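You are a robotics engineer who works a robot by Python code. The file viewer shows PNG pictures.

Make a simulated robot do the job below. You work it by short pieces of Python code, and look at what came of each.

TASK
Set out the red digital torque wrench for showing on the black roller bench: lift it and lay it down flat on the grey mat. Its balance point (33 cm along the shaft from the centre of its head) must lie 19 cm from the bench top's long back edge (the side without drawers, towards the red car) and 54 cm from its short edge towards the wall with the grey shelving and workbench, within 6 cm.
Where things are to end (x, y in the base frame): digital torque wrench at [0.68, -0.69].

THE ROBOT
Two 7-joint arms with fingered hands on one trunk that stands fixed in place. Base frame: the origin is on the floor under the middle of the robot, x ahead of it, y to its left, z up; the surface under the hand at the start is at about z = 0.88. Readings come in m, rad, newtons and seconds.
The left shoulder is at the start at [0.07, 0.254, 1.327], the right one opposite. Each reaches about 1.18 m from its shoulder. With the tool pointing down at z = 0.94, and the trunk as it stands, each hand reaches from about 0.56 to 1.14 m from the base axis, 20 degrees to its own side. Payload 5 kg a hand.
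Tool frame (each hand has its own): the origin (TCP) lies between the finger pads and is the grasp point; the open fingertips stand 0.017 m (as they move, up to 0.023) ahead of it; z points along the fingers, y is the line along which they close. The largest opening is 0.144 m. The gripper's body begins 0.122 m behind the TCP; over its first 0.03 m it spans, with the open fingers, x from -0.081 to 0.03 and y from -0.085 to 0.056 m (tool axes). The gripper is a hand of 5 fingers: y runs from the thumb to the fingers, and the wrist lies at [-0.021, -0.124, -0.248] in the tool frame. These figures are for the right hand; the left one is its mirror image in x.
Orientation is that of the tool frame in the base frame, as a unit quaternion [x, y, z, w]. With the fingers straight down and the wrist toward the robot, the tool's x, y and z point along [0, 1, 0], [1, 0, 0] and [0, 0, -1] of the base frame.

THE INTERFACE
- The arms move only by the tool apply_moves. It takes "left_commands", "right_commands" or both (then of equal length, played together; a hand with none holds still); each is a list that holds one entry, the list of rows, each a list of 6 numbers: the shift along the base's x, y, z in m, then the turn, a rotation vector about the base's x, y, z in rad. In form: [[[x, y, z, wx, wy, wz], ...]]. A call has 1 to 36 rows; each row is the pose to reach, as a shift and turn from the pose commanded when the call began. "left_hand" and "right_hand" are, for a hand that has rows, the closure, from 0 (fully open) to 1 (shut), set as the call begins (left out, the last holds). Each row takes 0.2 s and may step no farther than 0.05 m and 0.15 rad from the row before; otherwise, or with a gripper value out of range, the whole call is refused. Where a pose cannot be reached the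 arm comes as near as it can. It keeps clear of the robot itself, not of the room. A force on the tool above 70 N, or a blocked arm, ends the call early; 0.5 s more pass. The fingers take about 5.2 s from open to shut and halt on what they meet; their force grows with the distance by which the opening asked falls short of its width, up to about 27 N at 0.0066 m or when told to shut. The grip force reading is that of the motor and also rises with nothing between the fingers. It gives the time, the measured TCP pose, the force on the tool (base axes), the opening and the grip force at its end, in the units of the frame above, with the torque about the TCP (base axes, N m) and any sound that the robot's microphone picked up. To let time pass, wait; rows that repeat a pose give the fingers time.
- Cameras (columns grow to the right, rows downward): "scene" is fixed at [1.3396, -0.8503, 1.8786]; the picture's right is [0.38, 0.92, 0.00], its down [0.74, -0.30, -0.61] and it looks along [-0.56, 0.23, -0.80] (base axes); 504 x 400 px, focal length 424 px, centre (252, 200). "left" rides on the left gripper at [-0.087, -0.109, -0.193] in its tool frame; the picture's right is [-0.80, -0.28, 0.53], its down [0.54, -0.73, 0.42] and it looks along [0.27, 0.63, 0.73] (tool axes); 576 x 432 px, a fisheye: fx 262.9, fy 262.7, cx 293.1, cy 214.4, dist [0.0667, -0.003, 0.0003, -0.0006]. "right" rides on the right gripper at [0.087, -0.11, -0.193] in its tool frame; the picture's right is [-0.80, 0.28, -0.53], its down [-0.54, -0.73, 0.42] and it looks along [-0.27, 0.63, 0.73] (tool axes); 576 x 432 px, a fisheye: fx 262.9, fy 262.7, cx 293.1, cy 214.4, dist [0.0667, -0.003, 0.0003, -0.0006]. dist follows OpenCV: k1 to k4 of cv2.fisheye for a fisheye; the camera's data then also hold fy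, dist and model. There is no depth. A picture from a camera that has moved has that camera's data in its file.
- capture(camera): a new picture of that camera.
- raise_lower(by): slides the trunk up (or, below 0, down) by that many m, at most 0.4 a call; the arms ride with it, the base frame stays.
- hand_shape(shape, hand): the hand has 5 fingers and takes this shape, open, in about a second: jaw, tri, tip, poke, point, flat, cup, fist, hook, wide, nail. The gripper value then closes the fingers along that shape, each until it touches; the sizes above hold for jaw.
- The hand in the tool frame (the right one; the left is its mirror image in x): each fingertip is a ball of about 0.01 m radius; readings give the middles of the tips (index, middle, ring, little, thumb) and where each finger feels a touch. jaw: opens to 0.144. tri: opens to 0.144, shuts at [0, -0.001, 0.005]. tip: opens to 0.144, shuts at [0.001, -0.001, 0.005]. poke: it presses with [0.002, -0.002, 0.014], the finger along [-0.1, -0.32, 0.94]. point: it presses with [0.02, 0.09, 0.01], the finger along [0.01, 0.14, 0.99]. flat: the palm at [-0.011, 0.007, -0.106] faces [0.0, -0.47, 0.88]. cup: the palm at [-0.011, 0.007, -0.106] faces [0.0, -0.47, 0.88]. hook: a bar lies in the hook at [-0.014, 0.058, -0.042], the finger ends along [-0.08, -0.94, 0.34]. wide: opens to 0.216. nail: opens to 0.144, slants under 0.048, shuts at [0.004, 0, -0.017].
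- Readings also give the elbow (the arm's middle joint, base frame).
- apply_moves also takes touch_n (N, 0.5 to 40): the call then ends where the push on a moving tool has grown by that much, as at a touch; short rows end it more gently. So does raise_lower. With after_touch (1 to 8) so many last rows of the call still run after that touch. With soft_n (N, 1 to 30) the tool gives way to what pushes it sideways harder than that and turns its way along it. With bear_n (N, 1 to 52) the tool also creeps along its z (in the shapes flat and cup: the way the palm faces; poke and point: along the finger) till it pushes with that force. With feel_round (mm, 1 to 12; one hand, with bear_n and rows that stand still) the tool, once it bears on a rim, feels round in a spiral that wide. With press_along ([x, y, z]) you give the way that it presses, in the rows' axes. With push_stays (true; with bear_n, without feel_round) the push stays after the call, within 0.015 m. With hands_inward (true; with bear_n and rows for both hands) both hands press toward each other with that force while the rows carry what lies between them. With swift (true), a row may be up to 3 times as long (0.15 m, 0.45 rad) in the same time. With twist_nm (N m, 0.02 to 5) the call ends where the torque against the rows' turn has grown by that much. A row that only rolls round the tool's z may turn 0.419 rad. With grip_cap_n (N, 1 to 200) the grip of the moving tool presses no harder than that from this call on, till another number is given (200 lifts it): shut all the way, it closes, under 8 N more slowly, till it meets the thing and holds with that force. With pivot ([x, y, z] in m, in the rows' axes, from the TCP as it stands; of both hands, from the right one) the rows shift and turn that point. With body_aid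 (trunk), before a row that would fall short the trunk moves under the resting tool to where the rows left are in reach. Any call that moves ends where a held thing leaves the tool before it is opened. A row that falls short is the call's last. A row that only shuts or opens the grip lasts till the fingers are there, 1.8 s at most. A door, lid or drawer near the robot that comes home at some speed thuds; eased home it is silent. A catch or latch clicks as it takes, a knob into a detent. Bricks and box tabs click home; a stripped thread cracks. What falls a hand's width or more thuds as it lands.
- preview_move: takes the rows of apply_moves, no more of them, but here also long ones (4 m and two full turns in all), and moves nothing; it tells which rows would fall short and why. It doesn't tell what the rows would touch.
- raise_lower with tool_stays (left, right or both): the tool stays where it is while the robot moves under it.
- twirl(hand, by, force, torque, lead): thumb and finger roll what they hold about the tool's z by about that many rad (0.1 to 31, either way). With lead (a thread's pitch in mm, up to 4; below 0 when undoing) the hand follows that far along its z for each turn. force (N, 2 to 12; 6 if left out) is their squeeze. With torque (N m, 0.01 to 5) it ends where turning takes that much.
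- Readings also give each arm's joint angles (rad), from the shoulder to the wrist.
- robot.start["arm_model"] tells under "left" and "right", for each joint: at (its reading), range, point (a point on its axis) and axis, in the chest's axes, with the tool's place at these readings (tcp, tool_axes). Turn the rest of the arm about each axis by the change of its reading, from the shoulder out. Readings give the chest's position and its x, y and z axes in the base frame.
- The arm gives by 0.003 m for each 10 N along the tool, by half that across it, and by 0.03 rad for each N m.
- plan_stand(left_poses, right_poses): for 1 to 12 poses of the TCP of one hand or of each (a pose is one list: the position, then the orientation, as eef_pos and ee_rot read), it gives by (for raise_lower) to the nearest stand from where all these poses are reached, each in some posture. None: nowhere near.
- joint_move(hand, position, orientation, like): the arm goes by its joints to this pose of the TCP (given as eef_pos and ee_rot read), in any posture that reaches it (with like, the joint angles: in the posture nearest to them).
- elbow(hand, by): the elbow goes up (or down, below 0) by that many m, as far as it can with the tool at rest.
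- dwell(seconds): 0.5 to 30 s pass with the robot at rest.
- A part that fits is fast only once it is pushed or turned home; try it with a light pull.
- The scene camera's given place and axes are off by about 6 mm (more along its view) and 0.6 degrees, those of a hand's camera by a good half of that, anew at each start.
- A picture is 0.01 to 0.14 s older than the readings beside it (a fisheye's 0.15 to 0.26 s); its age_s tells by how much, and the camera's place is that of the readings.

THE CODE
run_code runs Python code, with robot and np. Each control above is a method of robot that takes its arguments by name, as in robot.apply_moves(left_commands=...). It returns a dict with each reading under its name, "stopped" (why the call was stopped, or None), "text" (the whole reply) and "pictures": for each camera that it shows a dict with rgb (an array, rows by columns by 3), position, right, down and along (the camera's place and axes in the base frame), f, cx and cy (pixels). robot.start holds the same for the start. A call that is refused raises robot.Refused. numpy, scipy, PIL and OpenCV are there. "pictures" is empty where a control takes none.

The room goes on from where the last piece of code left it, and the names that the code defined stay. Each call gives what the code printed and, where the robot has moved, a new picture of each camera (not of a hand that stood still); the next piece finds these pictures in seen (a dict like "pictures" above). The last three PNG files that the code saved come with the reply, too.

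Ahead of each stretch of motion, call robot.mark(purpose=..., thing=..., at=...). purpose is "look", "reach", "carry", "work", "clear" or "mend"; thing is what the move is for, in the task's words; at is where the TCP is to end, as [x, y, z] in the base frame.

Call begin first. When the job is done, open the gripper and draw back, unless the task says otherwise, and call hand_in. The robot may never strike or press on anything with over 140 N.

Request:
begin()

```text
The code runs in /workdir/runs/start0.
time_s: 0.0
left_eef_pos: [0.7782, -0.1212, 1.2214]
left_ee_rot: [0.707, 0.707, 0.0, -0.001]
left_ft_force: [0.0, -0.2, -0.7]
left_ft_torque: [0.01, -0.02, -0.03]
left_opening: 0.1437
left_grip_force: 0.0
left_shape: jaw
left_fingertips: [[-0.0095, 0.0814, 0.005], [0.0163, 0.0821, 0.0066], [0.0386, 0.0823, 0.0004], [0.0612, 0.0801, -0.0269], [-0.0007, -0.0833, 0.0031]]
left_joint angles: [1.169, -0.105, -0.688, 1.559, 0.278, -2.016, 0.778]
left_elbow: [0.5091, 0.1832, 1.1724]
right_eef_pos: [0.5494, -0.6537, 1.141]
right_ee_rot: [0.707, 0.707, -0.001, 0.0]
right_ft_force: [0.2, -0.4, 0.3]
right_ft_torque: [-0.05, 0.0, -0.04]
right_opening: 0.1435
right_grip_force: 0.0
right_shape: jaw
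right_fingertips: [[0.0092, 0.0812, 0.0053], [-0.016, 0.082, 0.0058], [-0.0391, 0.0822, 0.0006], [-0.0611, 0.0799, -0.0264], [-0.0003, -0.0832, 0.0027]]
right_joint angles: [-0.209, 1.143, 0.738, 2.0, 1.25, -1.539, 0.124]
right_elbow: [0.0621, -0.6898, 1.1529]
trunk travel left (down, up): [-0.424, 0.516]
chest position: [0.0064, -0.0036, 1.3265]
chest axes: [[1.0, 0.0, -0.0048], [0.0, 1.0, 0.0035], [0.0048, -0.0035, 1.0]]
at 0 s; pictures: scene, right, left
```

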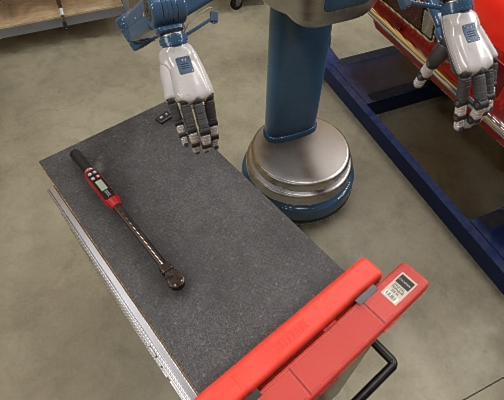

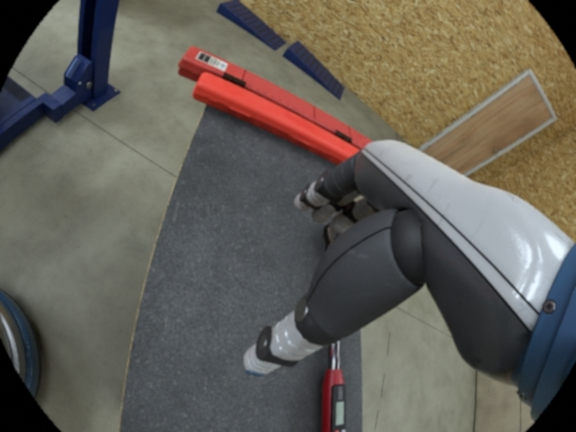

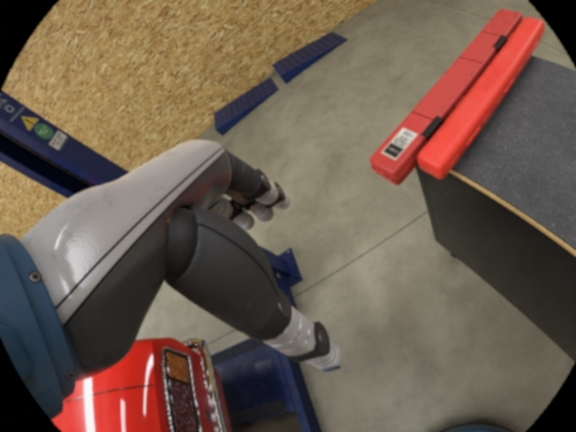

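```python
import cv2, numpy as np
from PIL import Image
S=robot.start
print(S.keys())
P=S['pictures']
for k,p in P.items():
    print(k,{a:b for a,b in p.items() if a!='rgb'})
    im=Image.fromarray(p['rgb']); im.resize((im.width*3,im.height*3),Image.LANCZOS).save(f'{k}0.png')
print(S['arm_model'])
```

```text
dict_keys(['stopped', 'text', 'time_s', 'left_eef_pos', 'left_ee_rot', 'left_ft_force', 'left_ft_torque', 'left_opening', 'left_grip_force', 'left_shape', 'left_fingertips', 'left_joint angles', 'left_elbow', 'right_eef_pos', 'right_ee_rot', 'right_ft_force', 'right_ft_torque', 'right_opening', 'right_grip_force', 'right_shape', 'right_fingertips', 'right_joint angles', 'right_elbow', 'trunk travel left (down, up)', 'chest position', 'chest axes', 'pictures', 'arm_model'])
scene {'position': array([ 1.3396, -0.8503,  1.8786]), 'right': array([0.3815, 0.9244, 0.    ]), 'down': array([ 0.7359, -0.3037, -0.6052]), 'along': array([-0.5594,  0.2309, -0.7961]), 'f': 423.5, 'cx': 252.0, 'cy': 200.0, 'age_s': 0.029}
right {'position': array([ 0.4398, -0.5654,  1.3347]), 'right': array([ 0.2848, -0.7964,  0.5334]), 'down': array([-0.7262, -0.5425, -0.4222]), 'along': array([ 0.6256, -0.2671, -0.7329]), 'f': 262.9, 'cx': 293.1, 'cy': 214.4, 'fy': 262.7, 'dist': array([ 0.0667, -0.003 ,  0.0003, -0.0006]), 'model': 'fisheye', 'age_s': 0.193}
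left {'position': array([ 0.6698, -0.208 ,  1.4131]), 'right': array([-0.2833, -0.7955, -0.5356]), 'down': array([-0.7266,  0.5426, -0.4215]), 'along': array([ 0.626 ,  0.2697, -0.7317]), 'f': 262.9, 'cx': 293.1, 'cy': 214.4, 'fy': 262.7, 'dist': array([ 0.0667, -0.003 ,  0.0003, -0.0006]), 'model': 'fisheye', 'age_s': 0.181}
{'left': {'at': [1.17024, -0.10489, -0.68766, 1.55858, 0.27698, -2.01586, 0.77911], 'range': [[-1.15192, 2.96706], [-0.40143, 2.56563], [-2.56563, 2.56563], [0.03491, 2.51327], [-2.86234, 2.86234], [-2.00713, 2.00713], [-3.00197, 3.00197]], 'point': [[0.0636, 0.1763, 0.0001], [0.0636, 0.2583, -0.0001], [0.1924, 0.2435, -0.0539], [0.5014, 0.1866, -0.1534], [0.5678, 0.0961, -0.0654], [0.6406, -0.089, 0.1508], [0.6741, -0.0892, 0.1072]], 'axis': [[0.0, -1.0, 0.0035], [0.3855, 0.0032, 0.9227], [-0.9176, 0.106, 0.383], [-0.3193, -0.7704, -0.5518], [-0.2478, 0.6299, -0.7361], [-0.5573, -0.7141, -0.4235], [-0.6086, 0.0044, 0.7935]], 'slides': [False, False, False, False, False, False, False], 'tcp': [0.767, -0.1116, -0.0962], 'tool_axes': [[-0.0003, 1.0, -0.0057], [1.0, 0.0003, 0.0085], [0.0085, -0.0057, -0.9999]]}, 'right': {'at': [-0.20961, 1.14319, 0.73897, 2.00085, 1.25018, -1.53921, 0.12462], 'range': [[-1.15192, 2.96706], [-0.40143, 2.56563], [-2.56563, 2.56563], [0.03491, 2.51327], [-2.86234, 2.86234], [-2.00713, 2.00713], [-3.00197, 3.00197]], 'point': [[0.0636, -0.1671, 0.0013], [0.0636, -0.2491, 0.0016], [0.0518, -0.3771, -0.0549], [0.054, -0.6854, -0.1711], [0.1752, -0.7009, -0.0975], [0.412, -0.6635, 0.0722], [0.4455, -0.6638, 0.0286]], 'axis': [[0.0, -1.0, 0.0035], [-0.9791, 0.0007, 0.2033], [-0.0843, -0.9114, -0.4029], [-0.5227, -0.3038, 0.7966], [0.8063, 0.1276, 0.5776], [0.0983, -0.9918, 0.0819], [0.6086, -0.0052, -0.7935]], 'slides': [False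, False, False, False, False, False, False], 'tcp': [0.5384, -0.6438, -0.1751], 'tool_axes': [[0.0004, 1.0, -0.0063], [1.0, -0.0003, 0.0085], [0.0085, -0.0063, -0.9999]]}}
at 0 s; pictures: scene0.png, right0.png, left0.png
```

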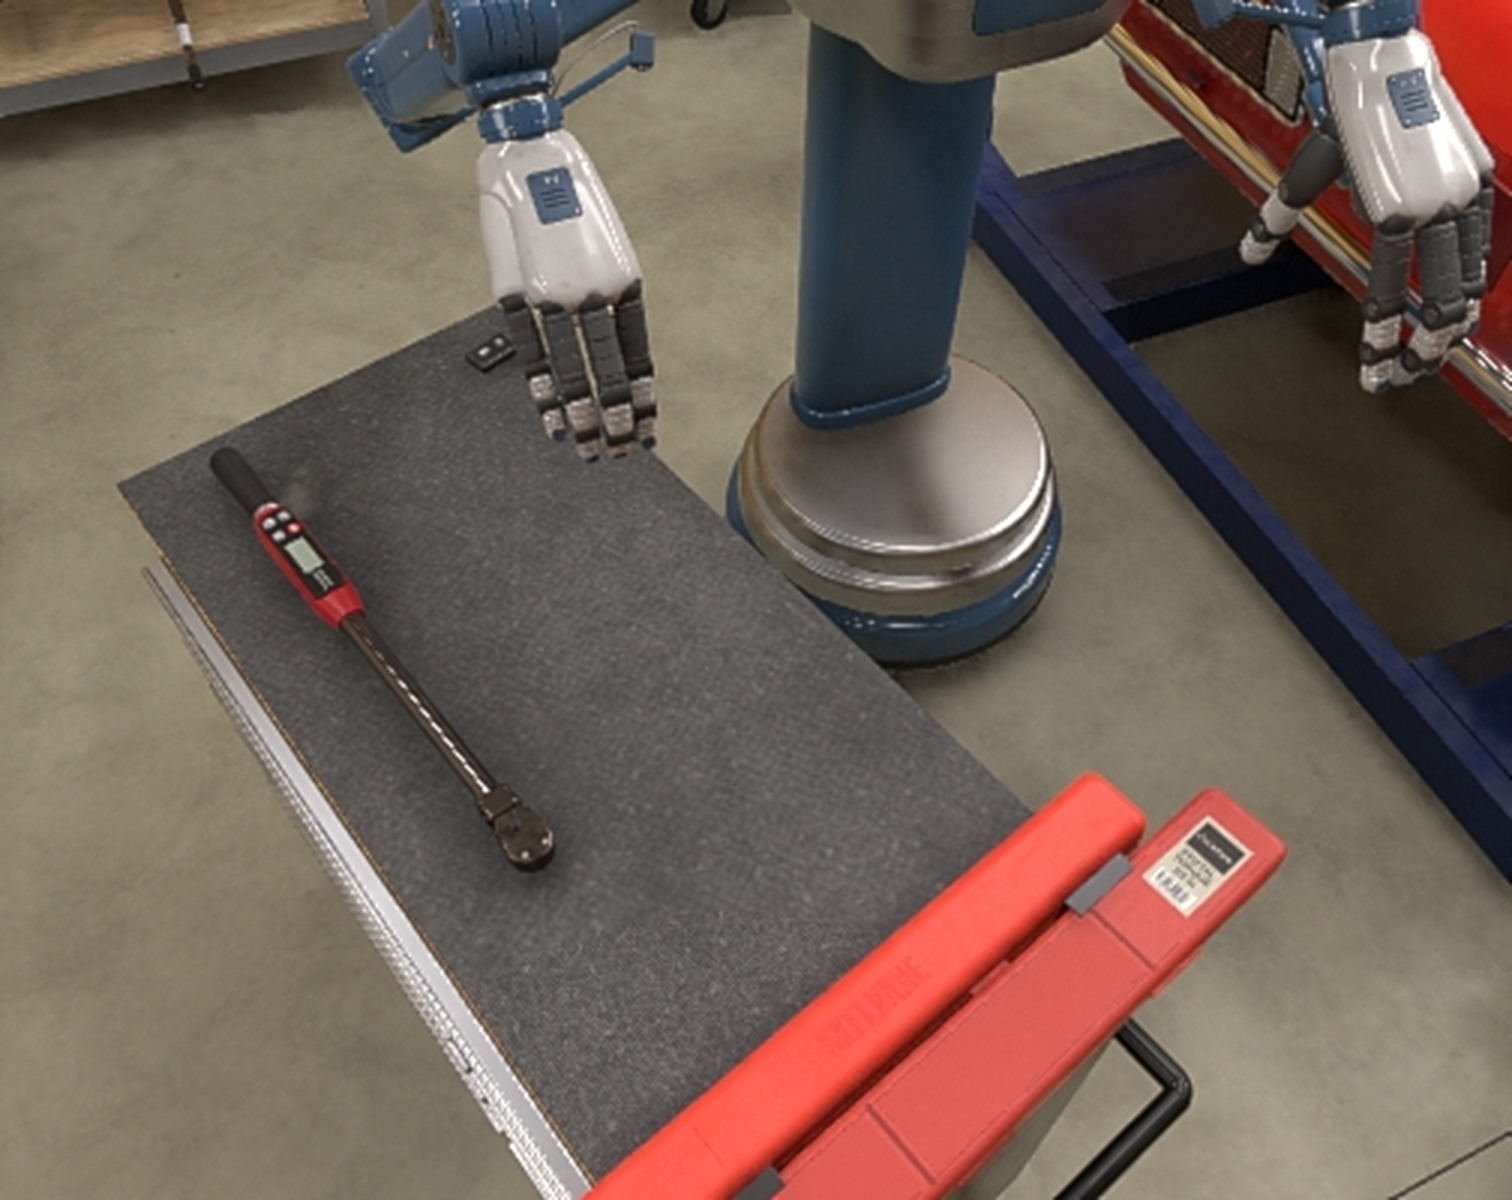

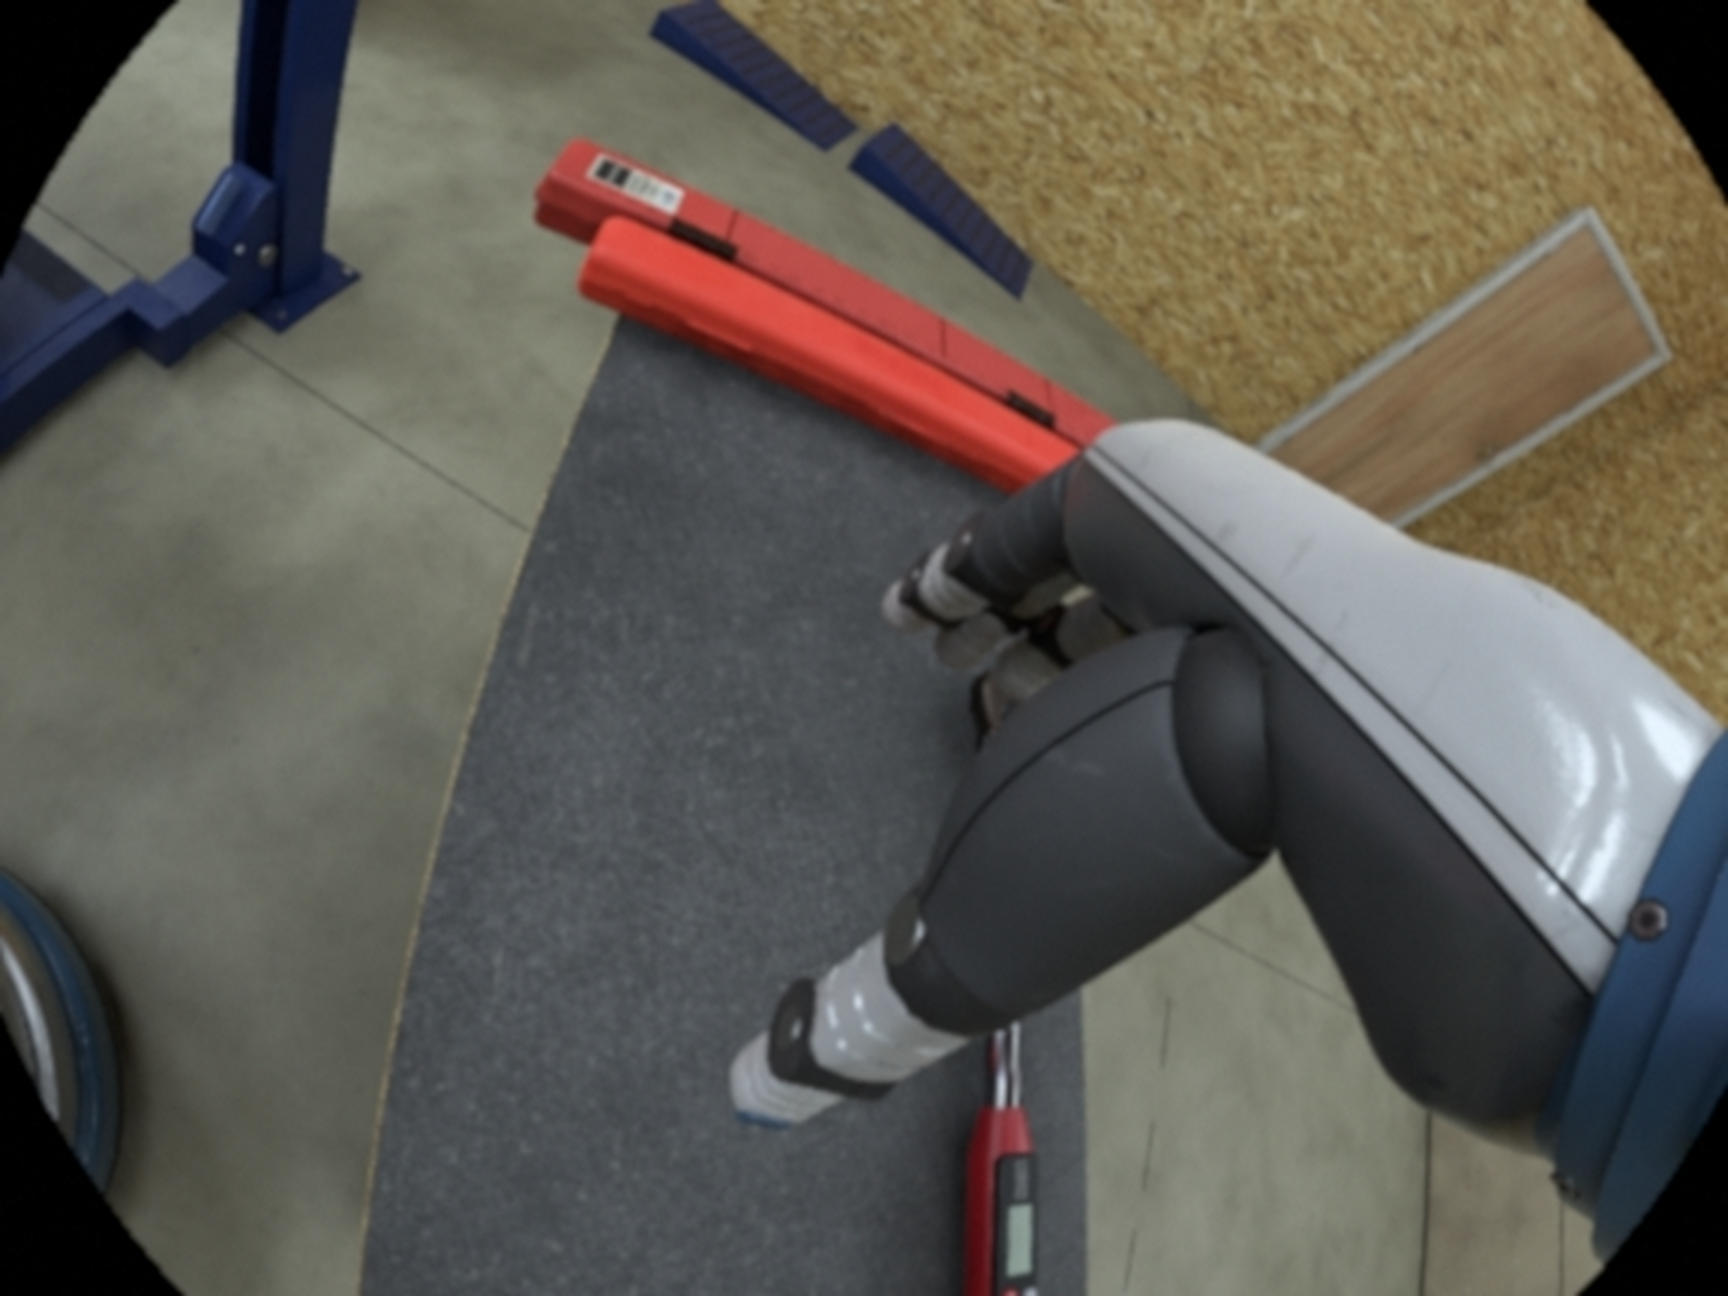

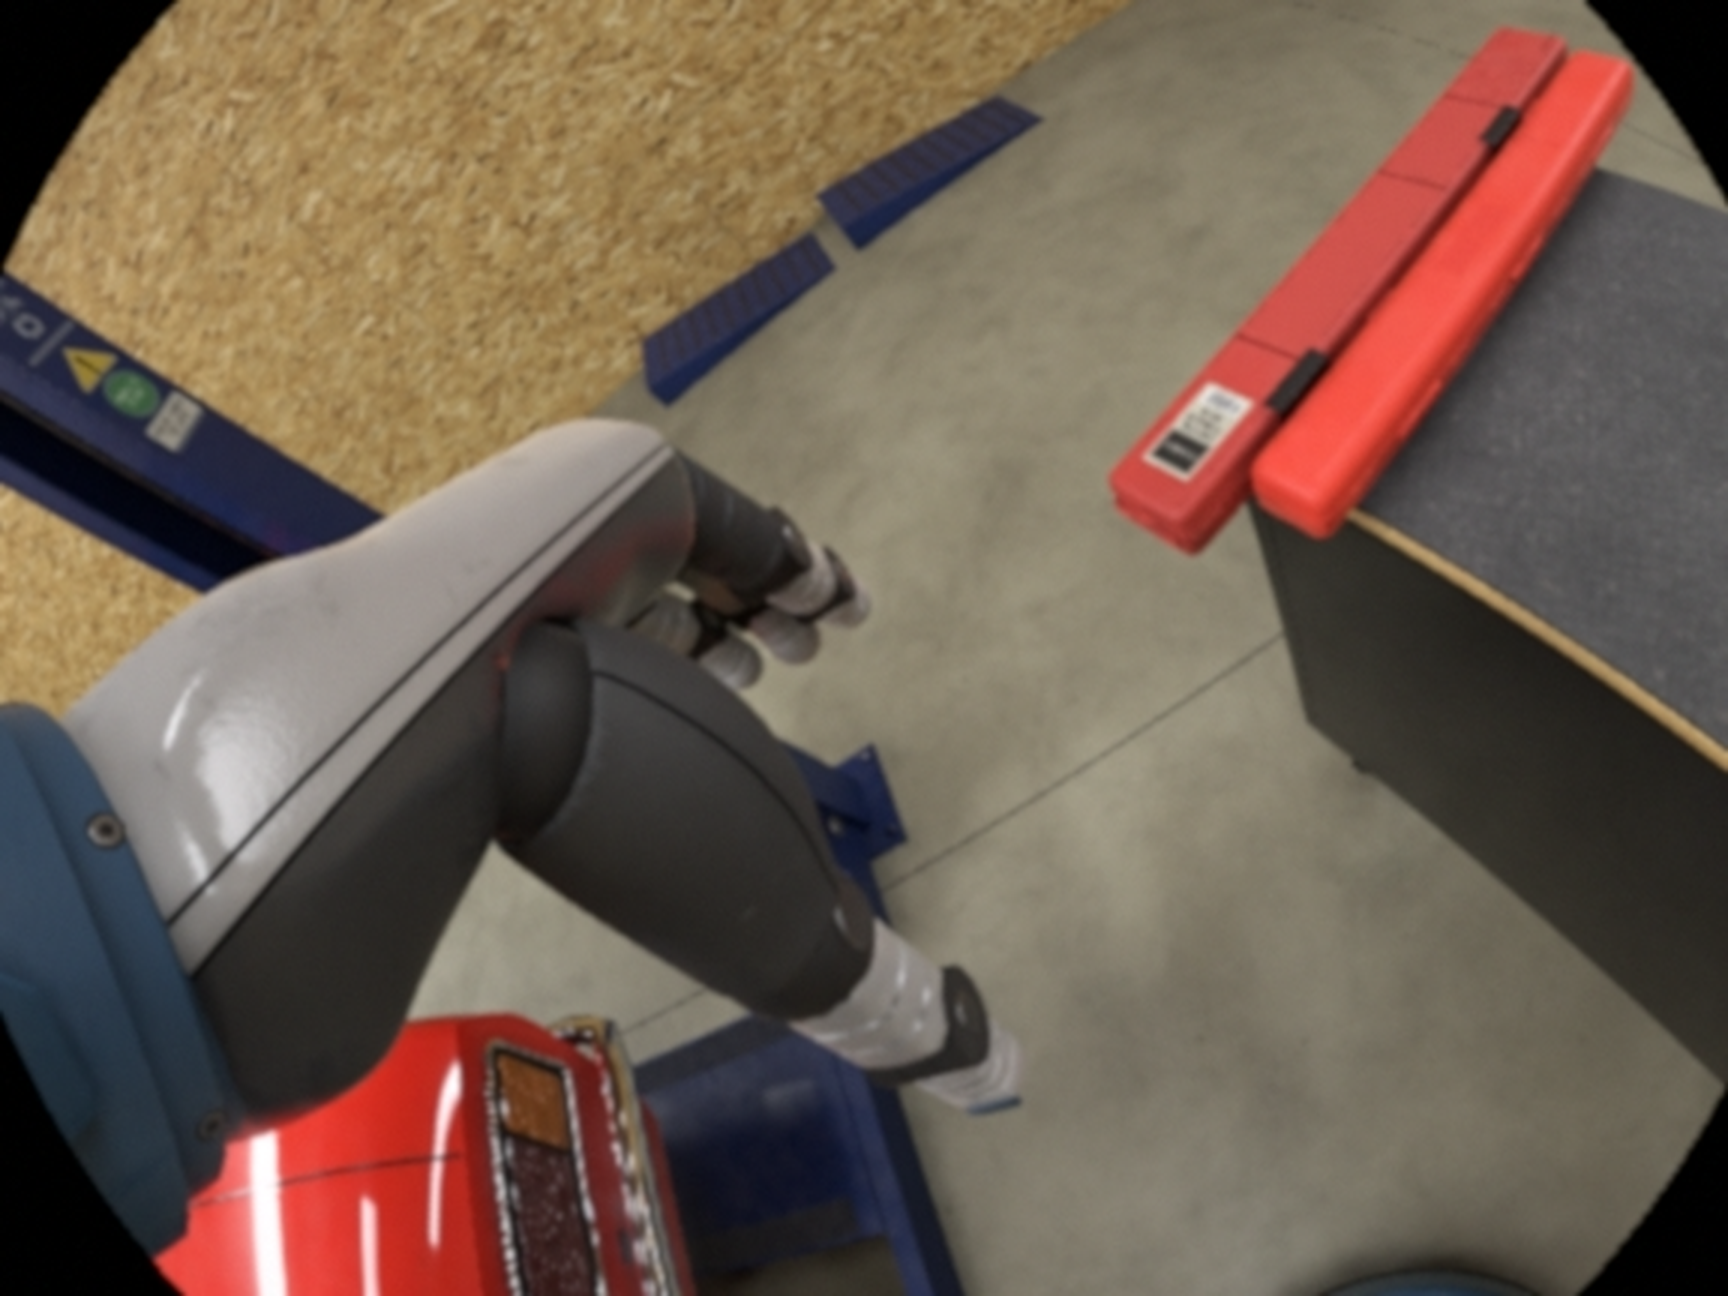

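```python
def ray(p,u,v):
    if p.get('model')=='fisheye':
        K=np.array([[p['f'],0,p['cx']],[0,p['fy'],p['cy']],[0,0,1]])
        xd=(u-p['cx'])/p['f']; yd=(v-p['cy'])/p['fy']; rd=np.hypot(xd,yd); th=rd; k=p['dist']
        for _ in range(30):
            th=rd/(1+k[0]*th**2+k[1]*th**4+k[2]*th**6+k[3]*th**8)
        d=np.array([np.sin(th)*xd/rd,np.sin(th)*yd/rd,np.cos(th)])
    else:
        d=np.array([(u-p['cx'])/p['f'],(v-p['cy'])/p['f'],1])
    w=d[0]*np.array(p['right'])+d[1]*np.array(p['down'])+d[2]*np.array(p['along'])
    return np.array(p['position']),w/np.linalg.norm(w)
def onz(p,u,v,z):
    o,d=ray(p,u,v); return o+d*(z-o[2])/d[2]
def proj(p,X):
    d=np.array(X)-p['position']; x,y,z=d@p['right'],d@p['down'],d@p['along']
    if p.get('model')=='fisheye':
        r=np.hypot(x,y); th=np.arctan2(r,z); k=p['dist']; td=th*(1+k[0]*th**2+k[1]*th**4+k[2]*th**6+k[3]*th**8)
        return np.array([p['cx']+p['f']*td*x/r,p['cy']+p['fy']*td*y/r])
    return np.array([p['cx']+p['f']*x/z,p['cy']+p['f']*y/z])
def tri(*rs):
    A=np.zeros((3,3));b=np.zeros(3)
    for o,d in rs:
        M=np.eye(3)-np.outer(d,d);A+=M;b+=M@o
    X=np.linalg.solve(A,b); return X,[np.linalg.norm(np.cross(X-o,d)) for o,d in rs]
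def crop(p,x0,y0,x1,y1,s,name,gamma=1):
    a=p['rgb'][y0:y1,x0:x1]
    a=(255*(a/255.)**gamma).astype(np.uint8)
    Image.fromarray(a).resize(((x1-x0)*s,(y1-y0)*s),Image.BICUBIC).save(name)
np.set_printoptions(precision=4,suppress=True)
sc,rc,lc=P['scene'],P['right'],P['left']
for n,(u,v) in dict(corner=(117,485),front2=(600,1170),back1=(657,455),back2=(1030,810),short2=(495,305)).items():
    print(n,onz(sc,u/3,v/3,0.88))
for n,(u,v) in dict(head=(528,842),neck=(350,617),lcd=(304,555),redend=(268,508),end=(222,452)).items():
    print(n,onz(sc,u/3,v/3,0.90))
print('lcd',tri(ray(sc,304/3,555/3),ray(rc,1019/3,1240/3)))
print('neck',tri(ray(sc,350/3,617/3),ray(rc,1003/3,1108/3)))
for n,(u,v) in dict(b1=(620,320),b2=(470,730),b3=(365,1280),f1=(1083,1000),f2=(1086,1280)).items():
    print(n,onz(rc,u/3,v/3,0.88))
crop(sc,55,135,205,305,8,'c1.png',0.7)
crop(rc,300,330,380,432,10,'c2.png',0.7)
```

```text
corner [ 0.2379 -1.1285  0.88  ]
front2 [ 1.0814 -0.8679  0.88  ]
back1 [ 0.4151 -0.5845  0.88  ]
back2 [ 0.9435 -0.4268  0.88  ]
short2 [ 0.1078 -0.6804  0.88  ]
head [ 0.8159 -0.8426  0.9   ]
neck [ 0.5225 -0.9337  0.9   ]
lcd [ 0.4286 -0.9605  0.9   ]
redend [ 0.352  -0.9832  0.9   ]
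end [ 0.2533 -1.0152  0.9   ]
lcd (array([ 0.4491, -0.9559,  0.9177]), [np.float64(0.0037885297168838406), np.float64(0.003788529716883781)])
neck (array([ 0.531 , -0.9292,  0.9042]), [np.float64(0.0054612620368138945), np.float64(0.005461262036813626)])
b1 [ 0.9631 -0.4069  0.88  ]
b2 [ 0.599  -0.5169  0.88  ]
b3 [ 0.3127 -0.6054  0.88  ]
f1 [ 0.6412 -0.9992  0.88  ]
f2 [ 0.4336 -1.0619  0.88  ]
at 0 s; pictures: c1.png, c2.png
```

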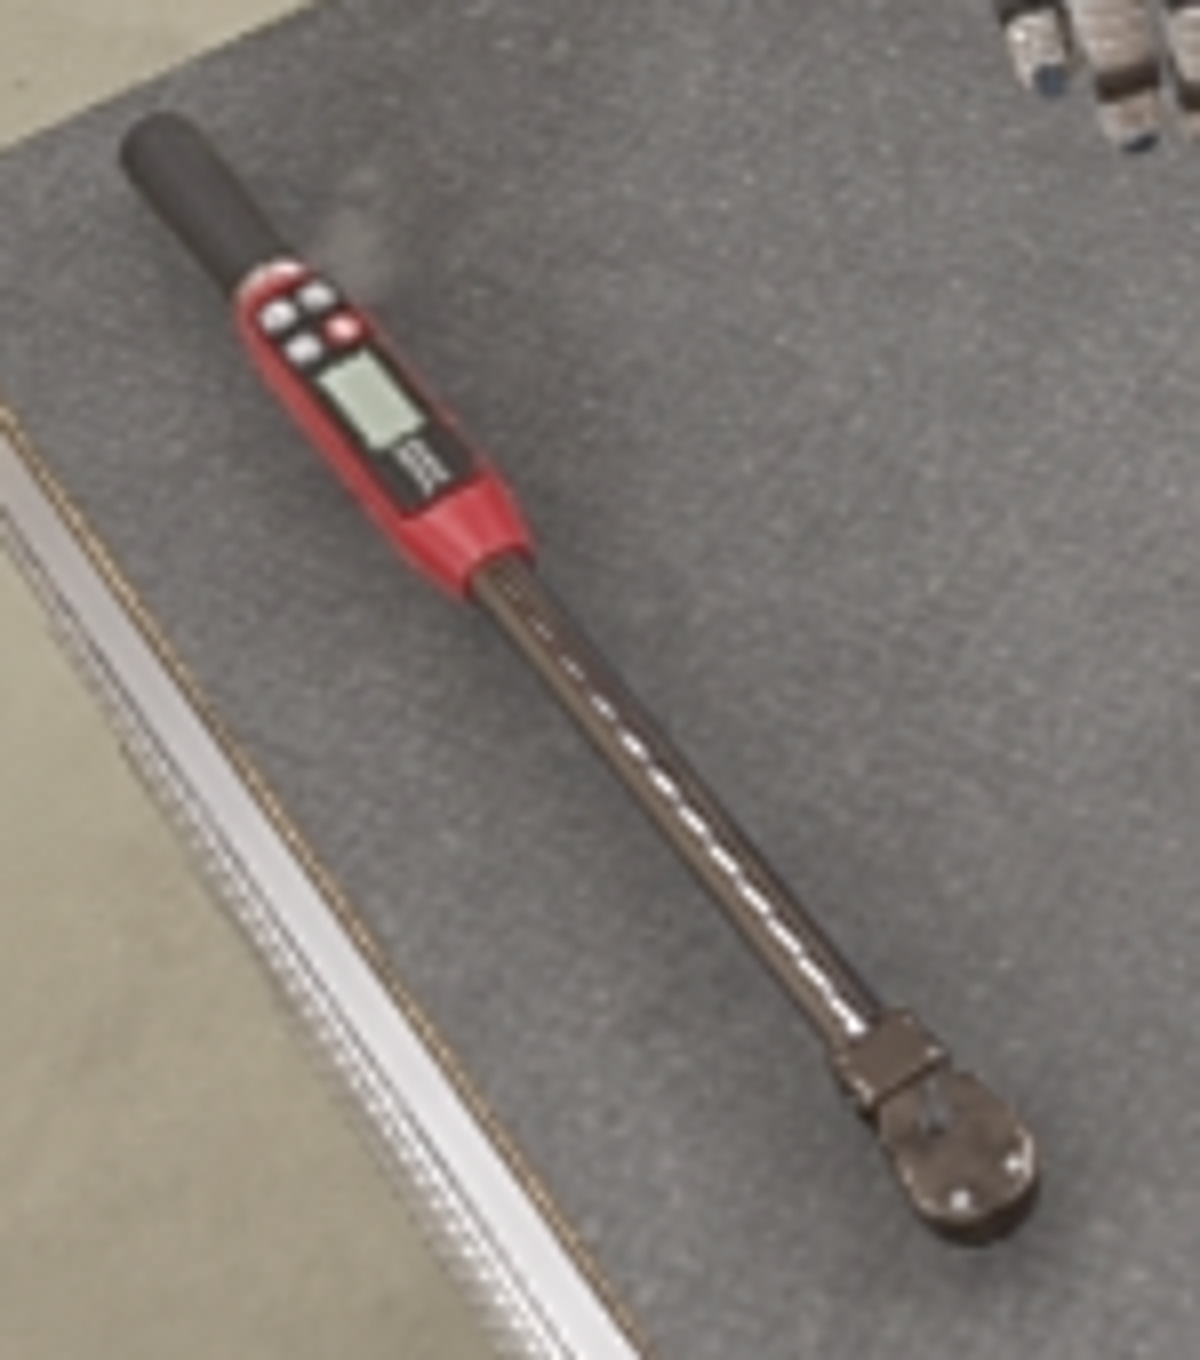

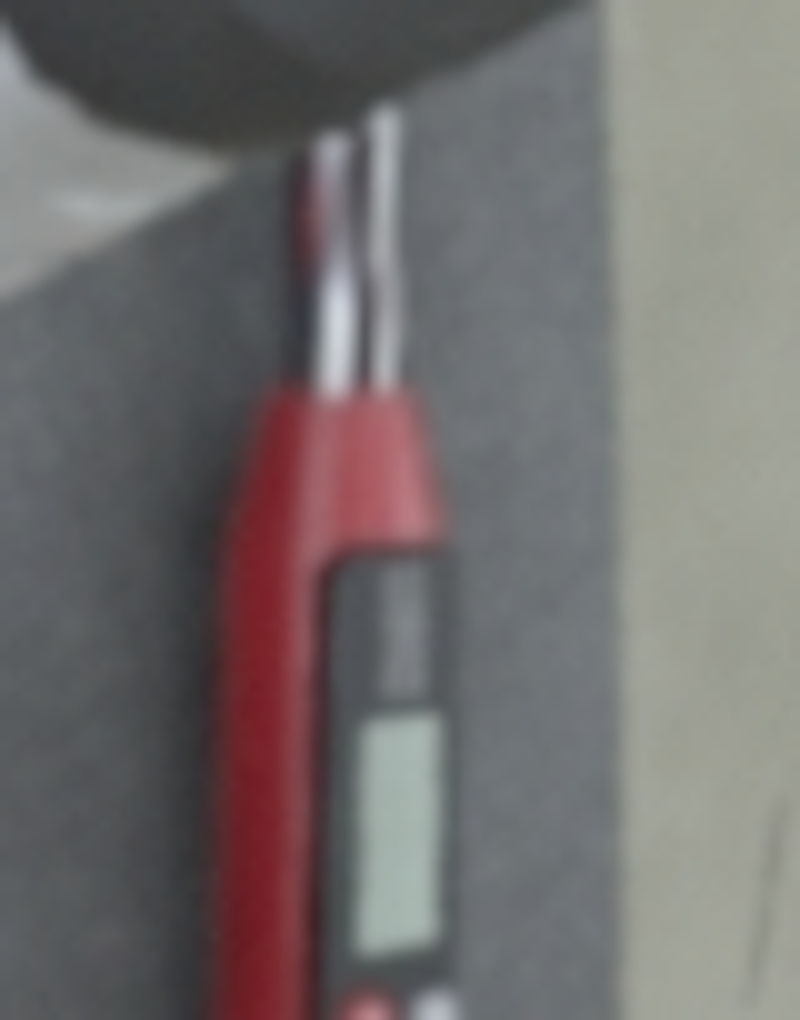

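```python
from scipy.spatial.transform import Rotation as R
def c1(u,v): return (55+u/8-0.5,135+v/8-0.5)
def c2(u,v): return (300+u/10-0.5,330+v/10-0.5)
for n,a_,b_ in [('lcd c',(372,400),(400,830)),('panel front',(445,495),(390,548)),('red btn',(342,327),(368,1010)),('neck',(502,575),(345,392))]:
    print(n,tri(ray(sc,*c1(*a_)),ray(rc,*c2(*b_))))
for z in (0.9,0.91,0.92): print('head',onz(sc,*c1(965,1158),z))
for n,uv in dict(l=(215,650),r=(462,650),tl=(225,530),tr=(452,530),nl=(270,392),nr=(420,392),sl=(287,300),sr=(403,300)).items(): print(n,onz(rc,*c2(*uv),0.9))
ang=np.radians(17.1)
a=np.array([np.cos(ang),np.sin(ang),0]); n=np.array([-a[1],a[0],0])
Rg=R.from_matrix(np.column_stack([a,-n,[0,0,-1]]))
p0=np.array(S['right_eef_pos']); R0=R.from_quat(S['right_ee_rot'])
w=(Rg*R0.inv()).as_rotvec(); print(w)
rows=[list(np.r_[np.array(q)-p0,w]) for q in [(0.505,-0.937,1.0),(0.505,-0.937,0.905),(0.505,-0.937,0.97),(0.68,-0.69,0.97),(0.68,-0.69,0.905),(0.66,-0.67,1.08)]]
print(robot.preview_move(right_commands=[rows])['text'])
```

```text
lcd c (array([ 0.4498, -0.9552,  0.9192]), [np.float64(0.005262729583737068), np.float64(0.005262729583737243)])
panel front (array([ 0.5024, -0.9385,  0.9171]), [np.float64(0.006082246264513913), np.float64(0.0060822462645137715)])
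red btn (array([ 0.4137, -0.9582,  0.9212]), [np.float64(0.006518521913052642), np.float64(0.006518521913052726)])
neck (array([ 0.5325, -0.9287,  0.9028]), [np.float64(0.004987970641697112), np.float64(0.0049879706416969235)])
head [ 0.8113 -0.8436  0.9   ]
head [ 0.8167 -0.8436  0.91  ]
head [ 0.8221 -0.8437  0.92  ]
l [ 0.4778 -0.9096  0.9   ]
r [ 0.492  -0.9721  0.9   ]
tl [ 0.5007 -0.9045  0.9   ]
tr [ 0.5153 -0.9619  0.9   ]
nl [ 0.5297 -0.9068  0.9   ]
nr [ 0.5406 -0.9449  0.9   ]
sl [ 0.5486 -0.9053  0.9   ]
sr [ 0.5576 -0.9349  0.9   ]
[ 0.0003 -0.0021 -1.2723]
every row is in reach
right fingertips at the last pose, as now bent (base frame): [[0.691, -0.742, 1.077], [0.667, -0.75, 1.076], [0.646, -0.758, 1.082], [0.624, -0.761, 1.108], [0.634, -0.588, 1.079]]
at 0 s; pictures: scene
```

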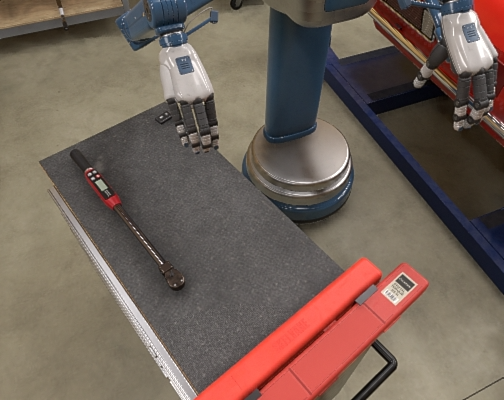

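```python
def ease(t): return t*t*(3-2*t)
cmd=p0.copy()
pre=np.array([0.499,-0.938,0.975])
N=14
ctrl=np.array([pre[0],pre[1],1.11])
rows=[]
for i in range(1,N+1):
    s=ease(i/N)
    q=(1-s)**2*p0+2*s*(1-s)*ctrl+s*s*pre
    rows.append(np.r_[q-p0,w*s])
d=np.diff(np.vstack([np.zeros(6),rows]),axis=0)
print(np.linalg.norm(d[:,:3],axis=1).max(),np.linalg.norm(d[:,3:],axis=1).max())
robot.mark(purpose='reach',thing='red digital torque wrench',at=list(map(float,pre)))
r=robot.apply_moves(right_commands=[[list(map(float,x)) for x in rows]],right_hand=0.3)
cmd=pre.copy()
print(r['text'])
```

```text
0.04202300349216191 0.13539546015629902
time_s: 3.9
left_eef_pos: [0.7781, -0.1208, 1.221]
left_ee_rot: [0.707, 0.707, 0.0, -0.001]
left_ft_force: [0.5, -0.5, 0.1]
left_ft_torque: [0.0, 0.0, -0.02]
left_opening: 0.1437
left_grip_force: 0.1
left_shape: jaw
left_fingertips: [[-0.0095, 0.0814, 0.005], [0.0163, 0.0821, 0.0066], [0.0386, 0.0823, 0.0004], [0.0612, 0.0801, -0.0269], [-0.0007, -0.0833, 0.0031]]
left_joint angles: [1.169, -0.103, -0.688, 1.559, 0.278, -2.016, 0.778]
left_elbow: [0.5091, 0.1832, 1.1724]
right_eef_pos: [0.4966, -0.9353, 0.9764]
right_ee_rot: [0.989, 0.149, -0.002, 0.001]
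right_ft_force: [0.2, 0.4, -0.1]
right_ft_torque: [-0.02, 0.0, -0.01]
right_opening: 0.1026
right_grip_force: 0.1
right_shape: jaw
right_fingertips: [[0.0084, 0.0612, 0.0051], [-0.0165, 0.0594, 0.0061], [-0.0389, 0.0616, 0.0001], [-0.0601, 0.0632, -0.0174], [0.0003, -0.0627, 0.0035]]
right_joint angles: [-0.209, 1.025, 0.632, 1.599, 0.487, -1.518, 0.885]
right_elbow: [0.0494, -0.6632, 1.1001]
right joints allow a turn about the tool's z of: [2.269, -2.443]
trunk travel left (down, up): [-0.424, 0.516]
chest position: [0.0066, -0.0052, 1.3276]
chest axes: [[1.0, 0.0, -0.0046], [0.0, 1.0, 0.0039], [0.0046, -0.0039, 1.0]]
at 4 s; pictures: scene, right
```

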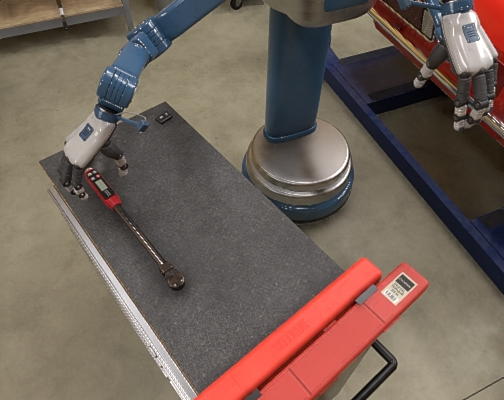

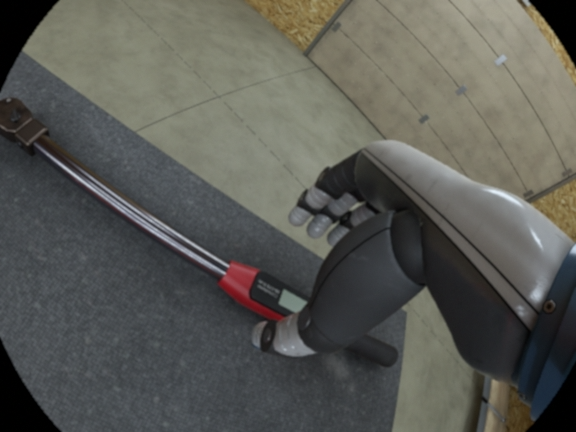

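```python
r1=robot.capture(camera='right'); rc1=r1['pictures']['right']; sc1=seen['scene']
print({k:v for k,v in rc1.items() if k!='rgb'}, r1.get('right_eef_pos'))
crop(rc1,200,240,330,350,10,'c3.png',0.8)
crop(rc1,0,80,90,180,10,'c4.png',0.6)
crop(sc1,45,135,145,225,10,'c5.png',0.8)
```

```text
{'position': array([ 0.5492, -0.8044,  1.1693]), 'right': array([-0.6744, -0.5063,  0.5376]), 'down': array([-0.7349,  0.531 , -0.4218]), 'along': array([-0.0719, -0.6796, -0.7301]), 'f': 262.9, 'cx': 293.1, 'cy': 214.4, 'fy': 262.7, 'dist': array([ 0.0667, -0.003 ,  0.0003, -0.0006]), 'model': 'fisheye', 'age_s': 0.183} None
at 4 s; pictures: c3.png, c4.png, c5.png
```

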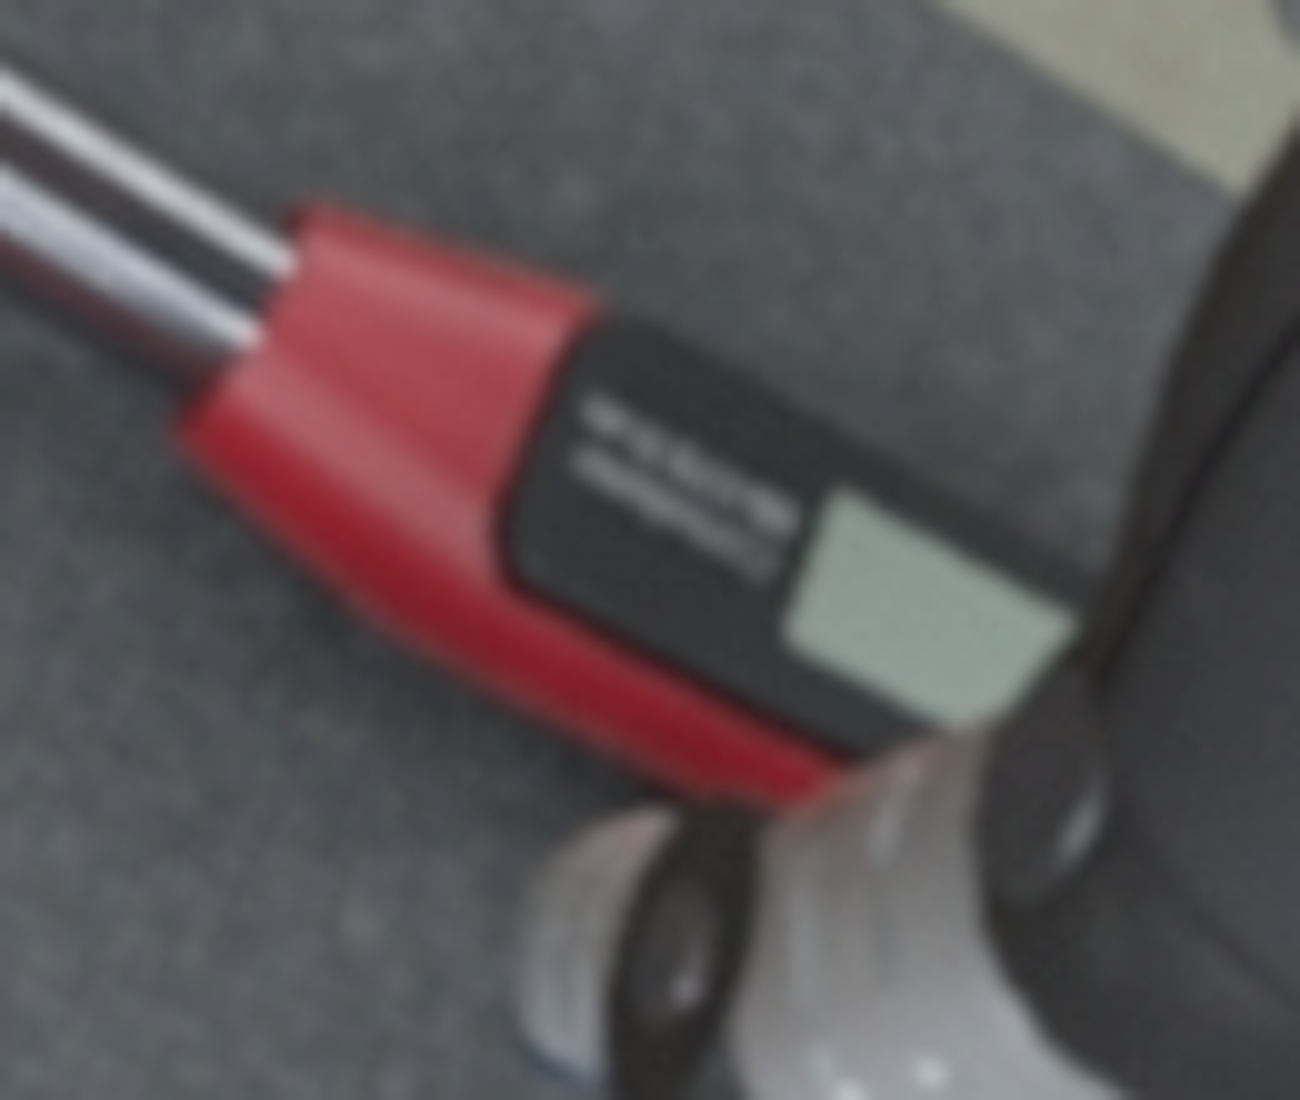

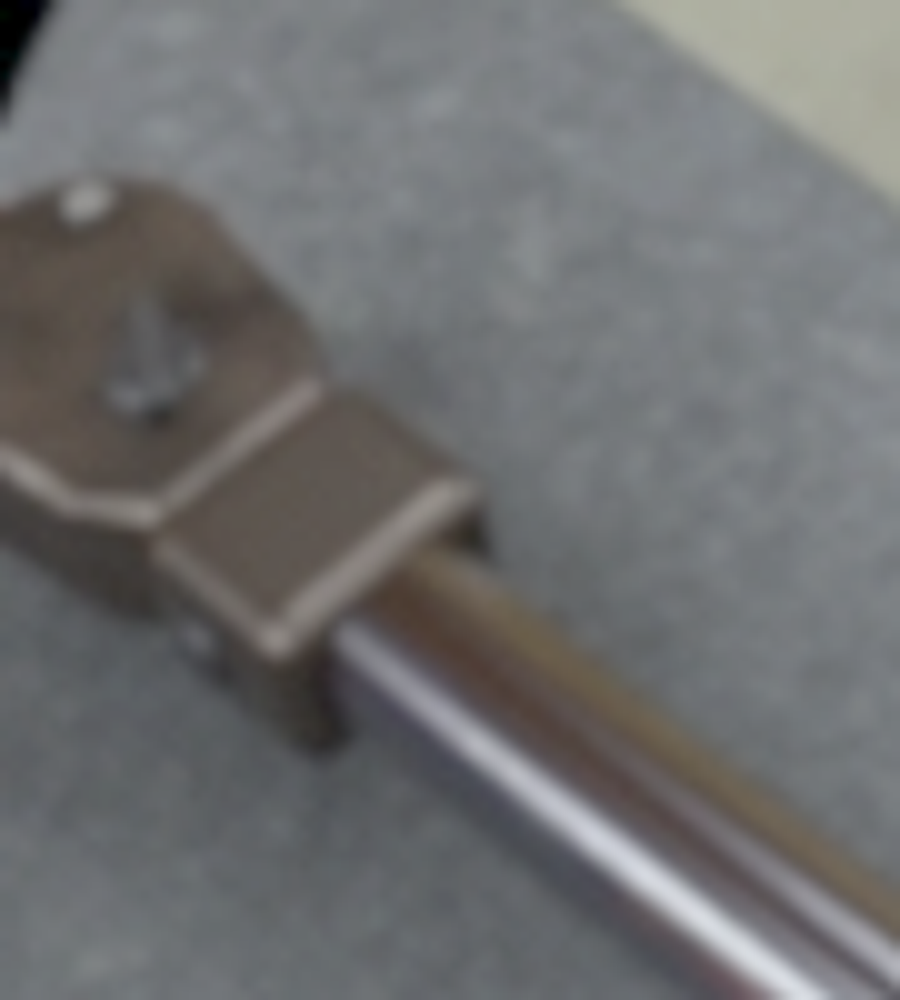

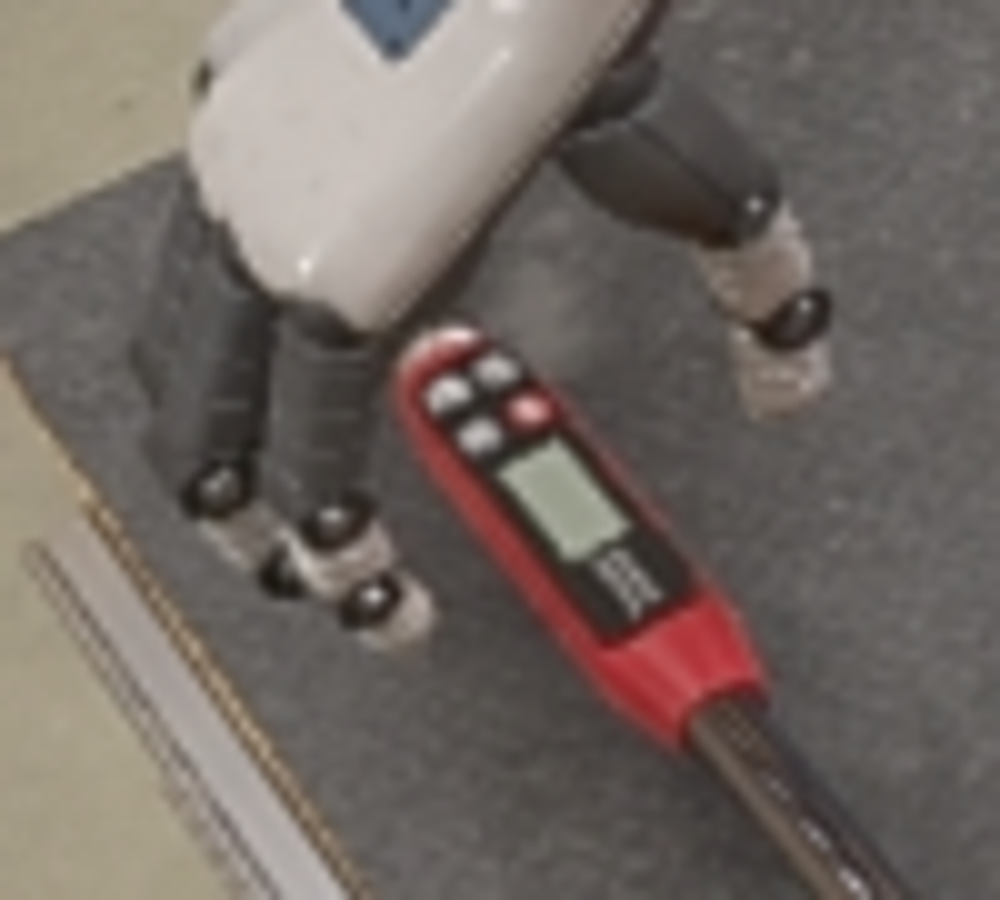

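```python
def c3(u,v): return (200+u/10-0.5,240+v/10-0.5)
def c4(u,v): return (0+u/10-0.5,80+v/10-0.5)
def c5(u,v): return (45+u/10-0.5,135+v/10-0.5)
F={'lcd near':((632,525),(360,716),(780,640)),'lcd far':((568,565),(442,712),(838,484)),'panel front':((655,622),(390,548),(540,425))}
for k,(s_,r0_,r1_) in F.items():
    A,B,C=ray(sc1,*c5(*s_)),ray(rc,*c2(*r0_)),ray(rc1,*c3(*r1_))
    print(k,tri(A,B,C),'\n  sc+r1',tri(A,C)[0],' r0+r1',tri(B,C))
print('screw',tri(ray(sc,*c1(960,1198)),ray(rc1,*c4(86,203))))
print('lever',tri(ray(sc,*c1(932,1115)),ray(rc1,*c4(150,365))))
print('corner',tri(ray(sc,38.7,161.3),ray(rc1,407,311)))
tcp=np.array(r['right_eef_pos']); Rm=R.from_quat(r['right_ee_rot'])
for t in r['right_fingertips']:
    X=tcp+Rm.apply(t); print(X,(proj(sc1,X)-[45,135]+.5)*10,proj(rc1,X))
for uv in [(25,53),(135,131),(230,198),(324,259),(407,311)]:
    print([round(onz(rc1,*uv,z)@n,4) for z in (0.87,0.88,0.89)])
for uv in [(1083/3,1000/3),(1086/3,1280/3)]:
    print('r0',[round(onz(rc,*uv,z)@n,4) for z in (0.87,0.88,0.89)])
for uv in [(117/3,485/3),(600/3,1170/3)]:
    print('sc',[round(onz(sc,*uv,z)@n,4) for z in (0.87,0.88,0.89)])
```

```text
lcd near (array([ 0.4689, -0.936 ,  0.9197]), [np.float64(0.008212990013596263), np.float64(0.004299144208277183), np.float64(0.004338423276227277)]) 
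  sc+r1 [ 0.4657 -0.938   0.9179]  r0+r1 (array([ 0.4714, -0.9294,  0.9227]), [np.float64(0.00022160123979788224), np.float64(0.00022160123979786682)])
lcd far (array([ 0.4741, -0.9567,  0.9177]), [np.float64(0.007383167686416714), np.float64(0.003514041354179458), np.float64(0.004698945229364465)]) 
  sc+r1 [ 0.4704 -0.9588  0.9144]  r0+r1 (array([ 0.4766, -0.9482,  0.9235]), [np.float64(0.00036878284870636984), np.float64(0.000368782848706318)])
panel front (array([ 0.5031, -0.9368,  0.9152]), [np.float64(0.008478920213403913), np.float64(0.003675176148884098), np.float64(0.005072908633351296)]) 
  sc+r1 [ 0.5012 -0.9382  0.9147]  r0+r1 (array([ 0.5051, -0.9299,  0.9185]), [np.float64(0.00037713236531099334), np.float64(0.0003771323653108231)])
screw (array([ 0.8386, -0.8409,  0.9262]), [np.float64(0.008034956184875736), np.float64(0.008034956184875718)])
lever (array([ 0.8084, -0.8405,  0.9269]), [np.float64(0.008675240383594669), np.float64(0.008675240383594717)])
corner (array([ 0.2298, -1.131 ,  0.8723]), [np.float64(0.001665620804945796), np.float64(0.0016656208049457741)])
[ 0.5226 -0.9913  0.9713] [442.5009 620.6372] [298.9941 218.0108]
[ 0.4983 -0.9969  0.9705] [407.9779 563.858 ] [316.4294 232.2177]
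[ 0.4776 -1.0056  0.9766] [356.7896 504.9056] [335.9997 239.3373]
[ 0.4579 -1.0134  0.9941] [296.1708 420.98  ] [361.2793 242.3605]
[ 0.4784 -0.8753  0.9728] [830.9012 379.1236] [265.5115 336.3493]
[np.float64(-1.1485), np.float64(-1.1412), np.float64(-1.1339)]
[np.float64(-1.15), np.float64(-1.1426), np.float64(-1.1353)]
[np.float64(-1.1472), np.float64(-1.1399), np.float64(-1.1327)]
[np.float64(-1.1484), np.float64(-1.1411), np.float64(-1.1338)]
[np.float64(-1.1496), np.float64(-1.1423), np.float64(-1.135)]
r0 [np.float64(-1.154), np.float64(-1.1435), np.float64(-1.1331)]
r0 [np.float64(-1.1528), np.float64(-1.1424), np.float64(-1.132)]
sc [np.float64(-1.148), np.float64(-1.1486), np.float64(-1.1492)]
sc [np.float64(-1.1469), np.float64(-1.1475), np.float64(-1.1481)]
at 4 s; pictures: none, as the robot has not moved
```

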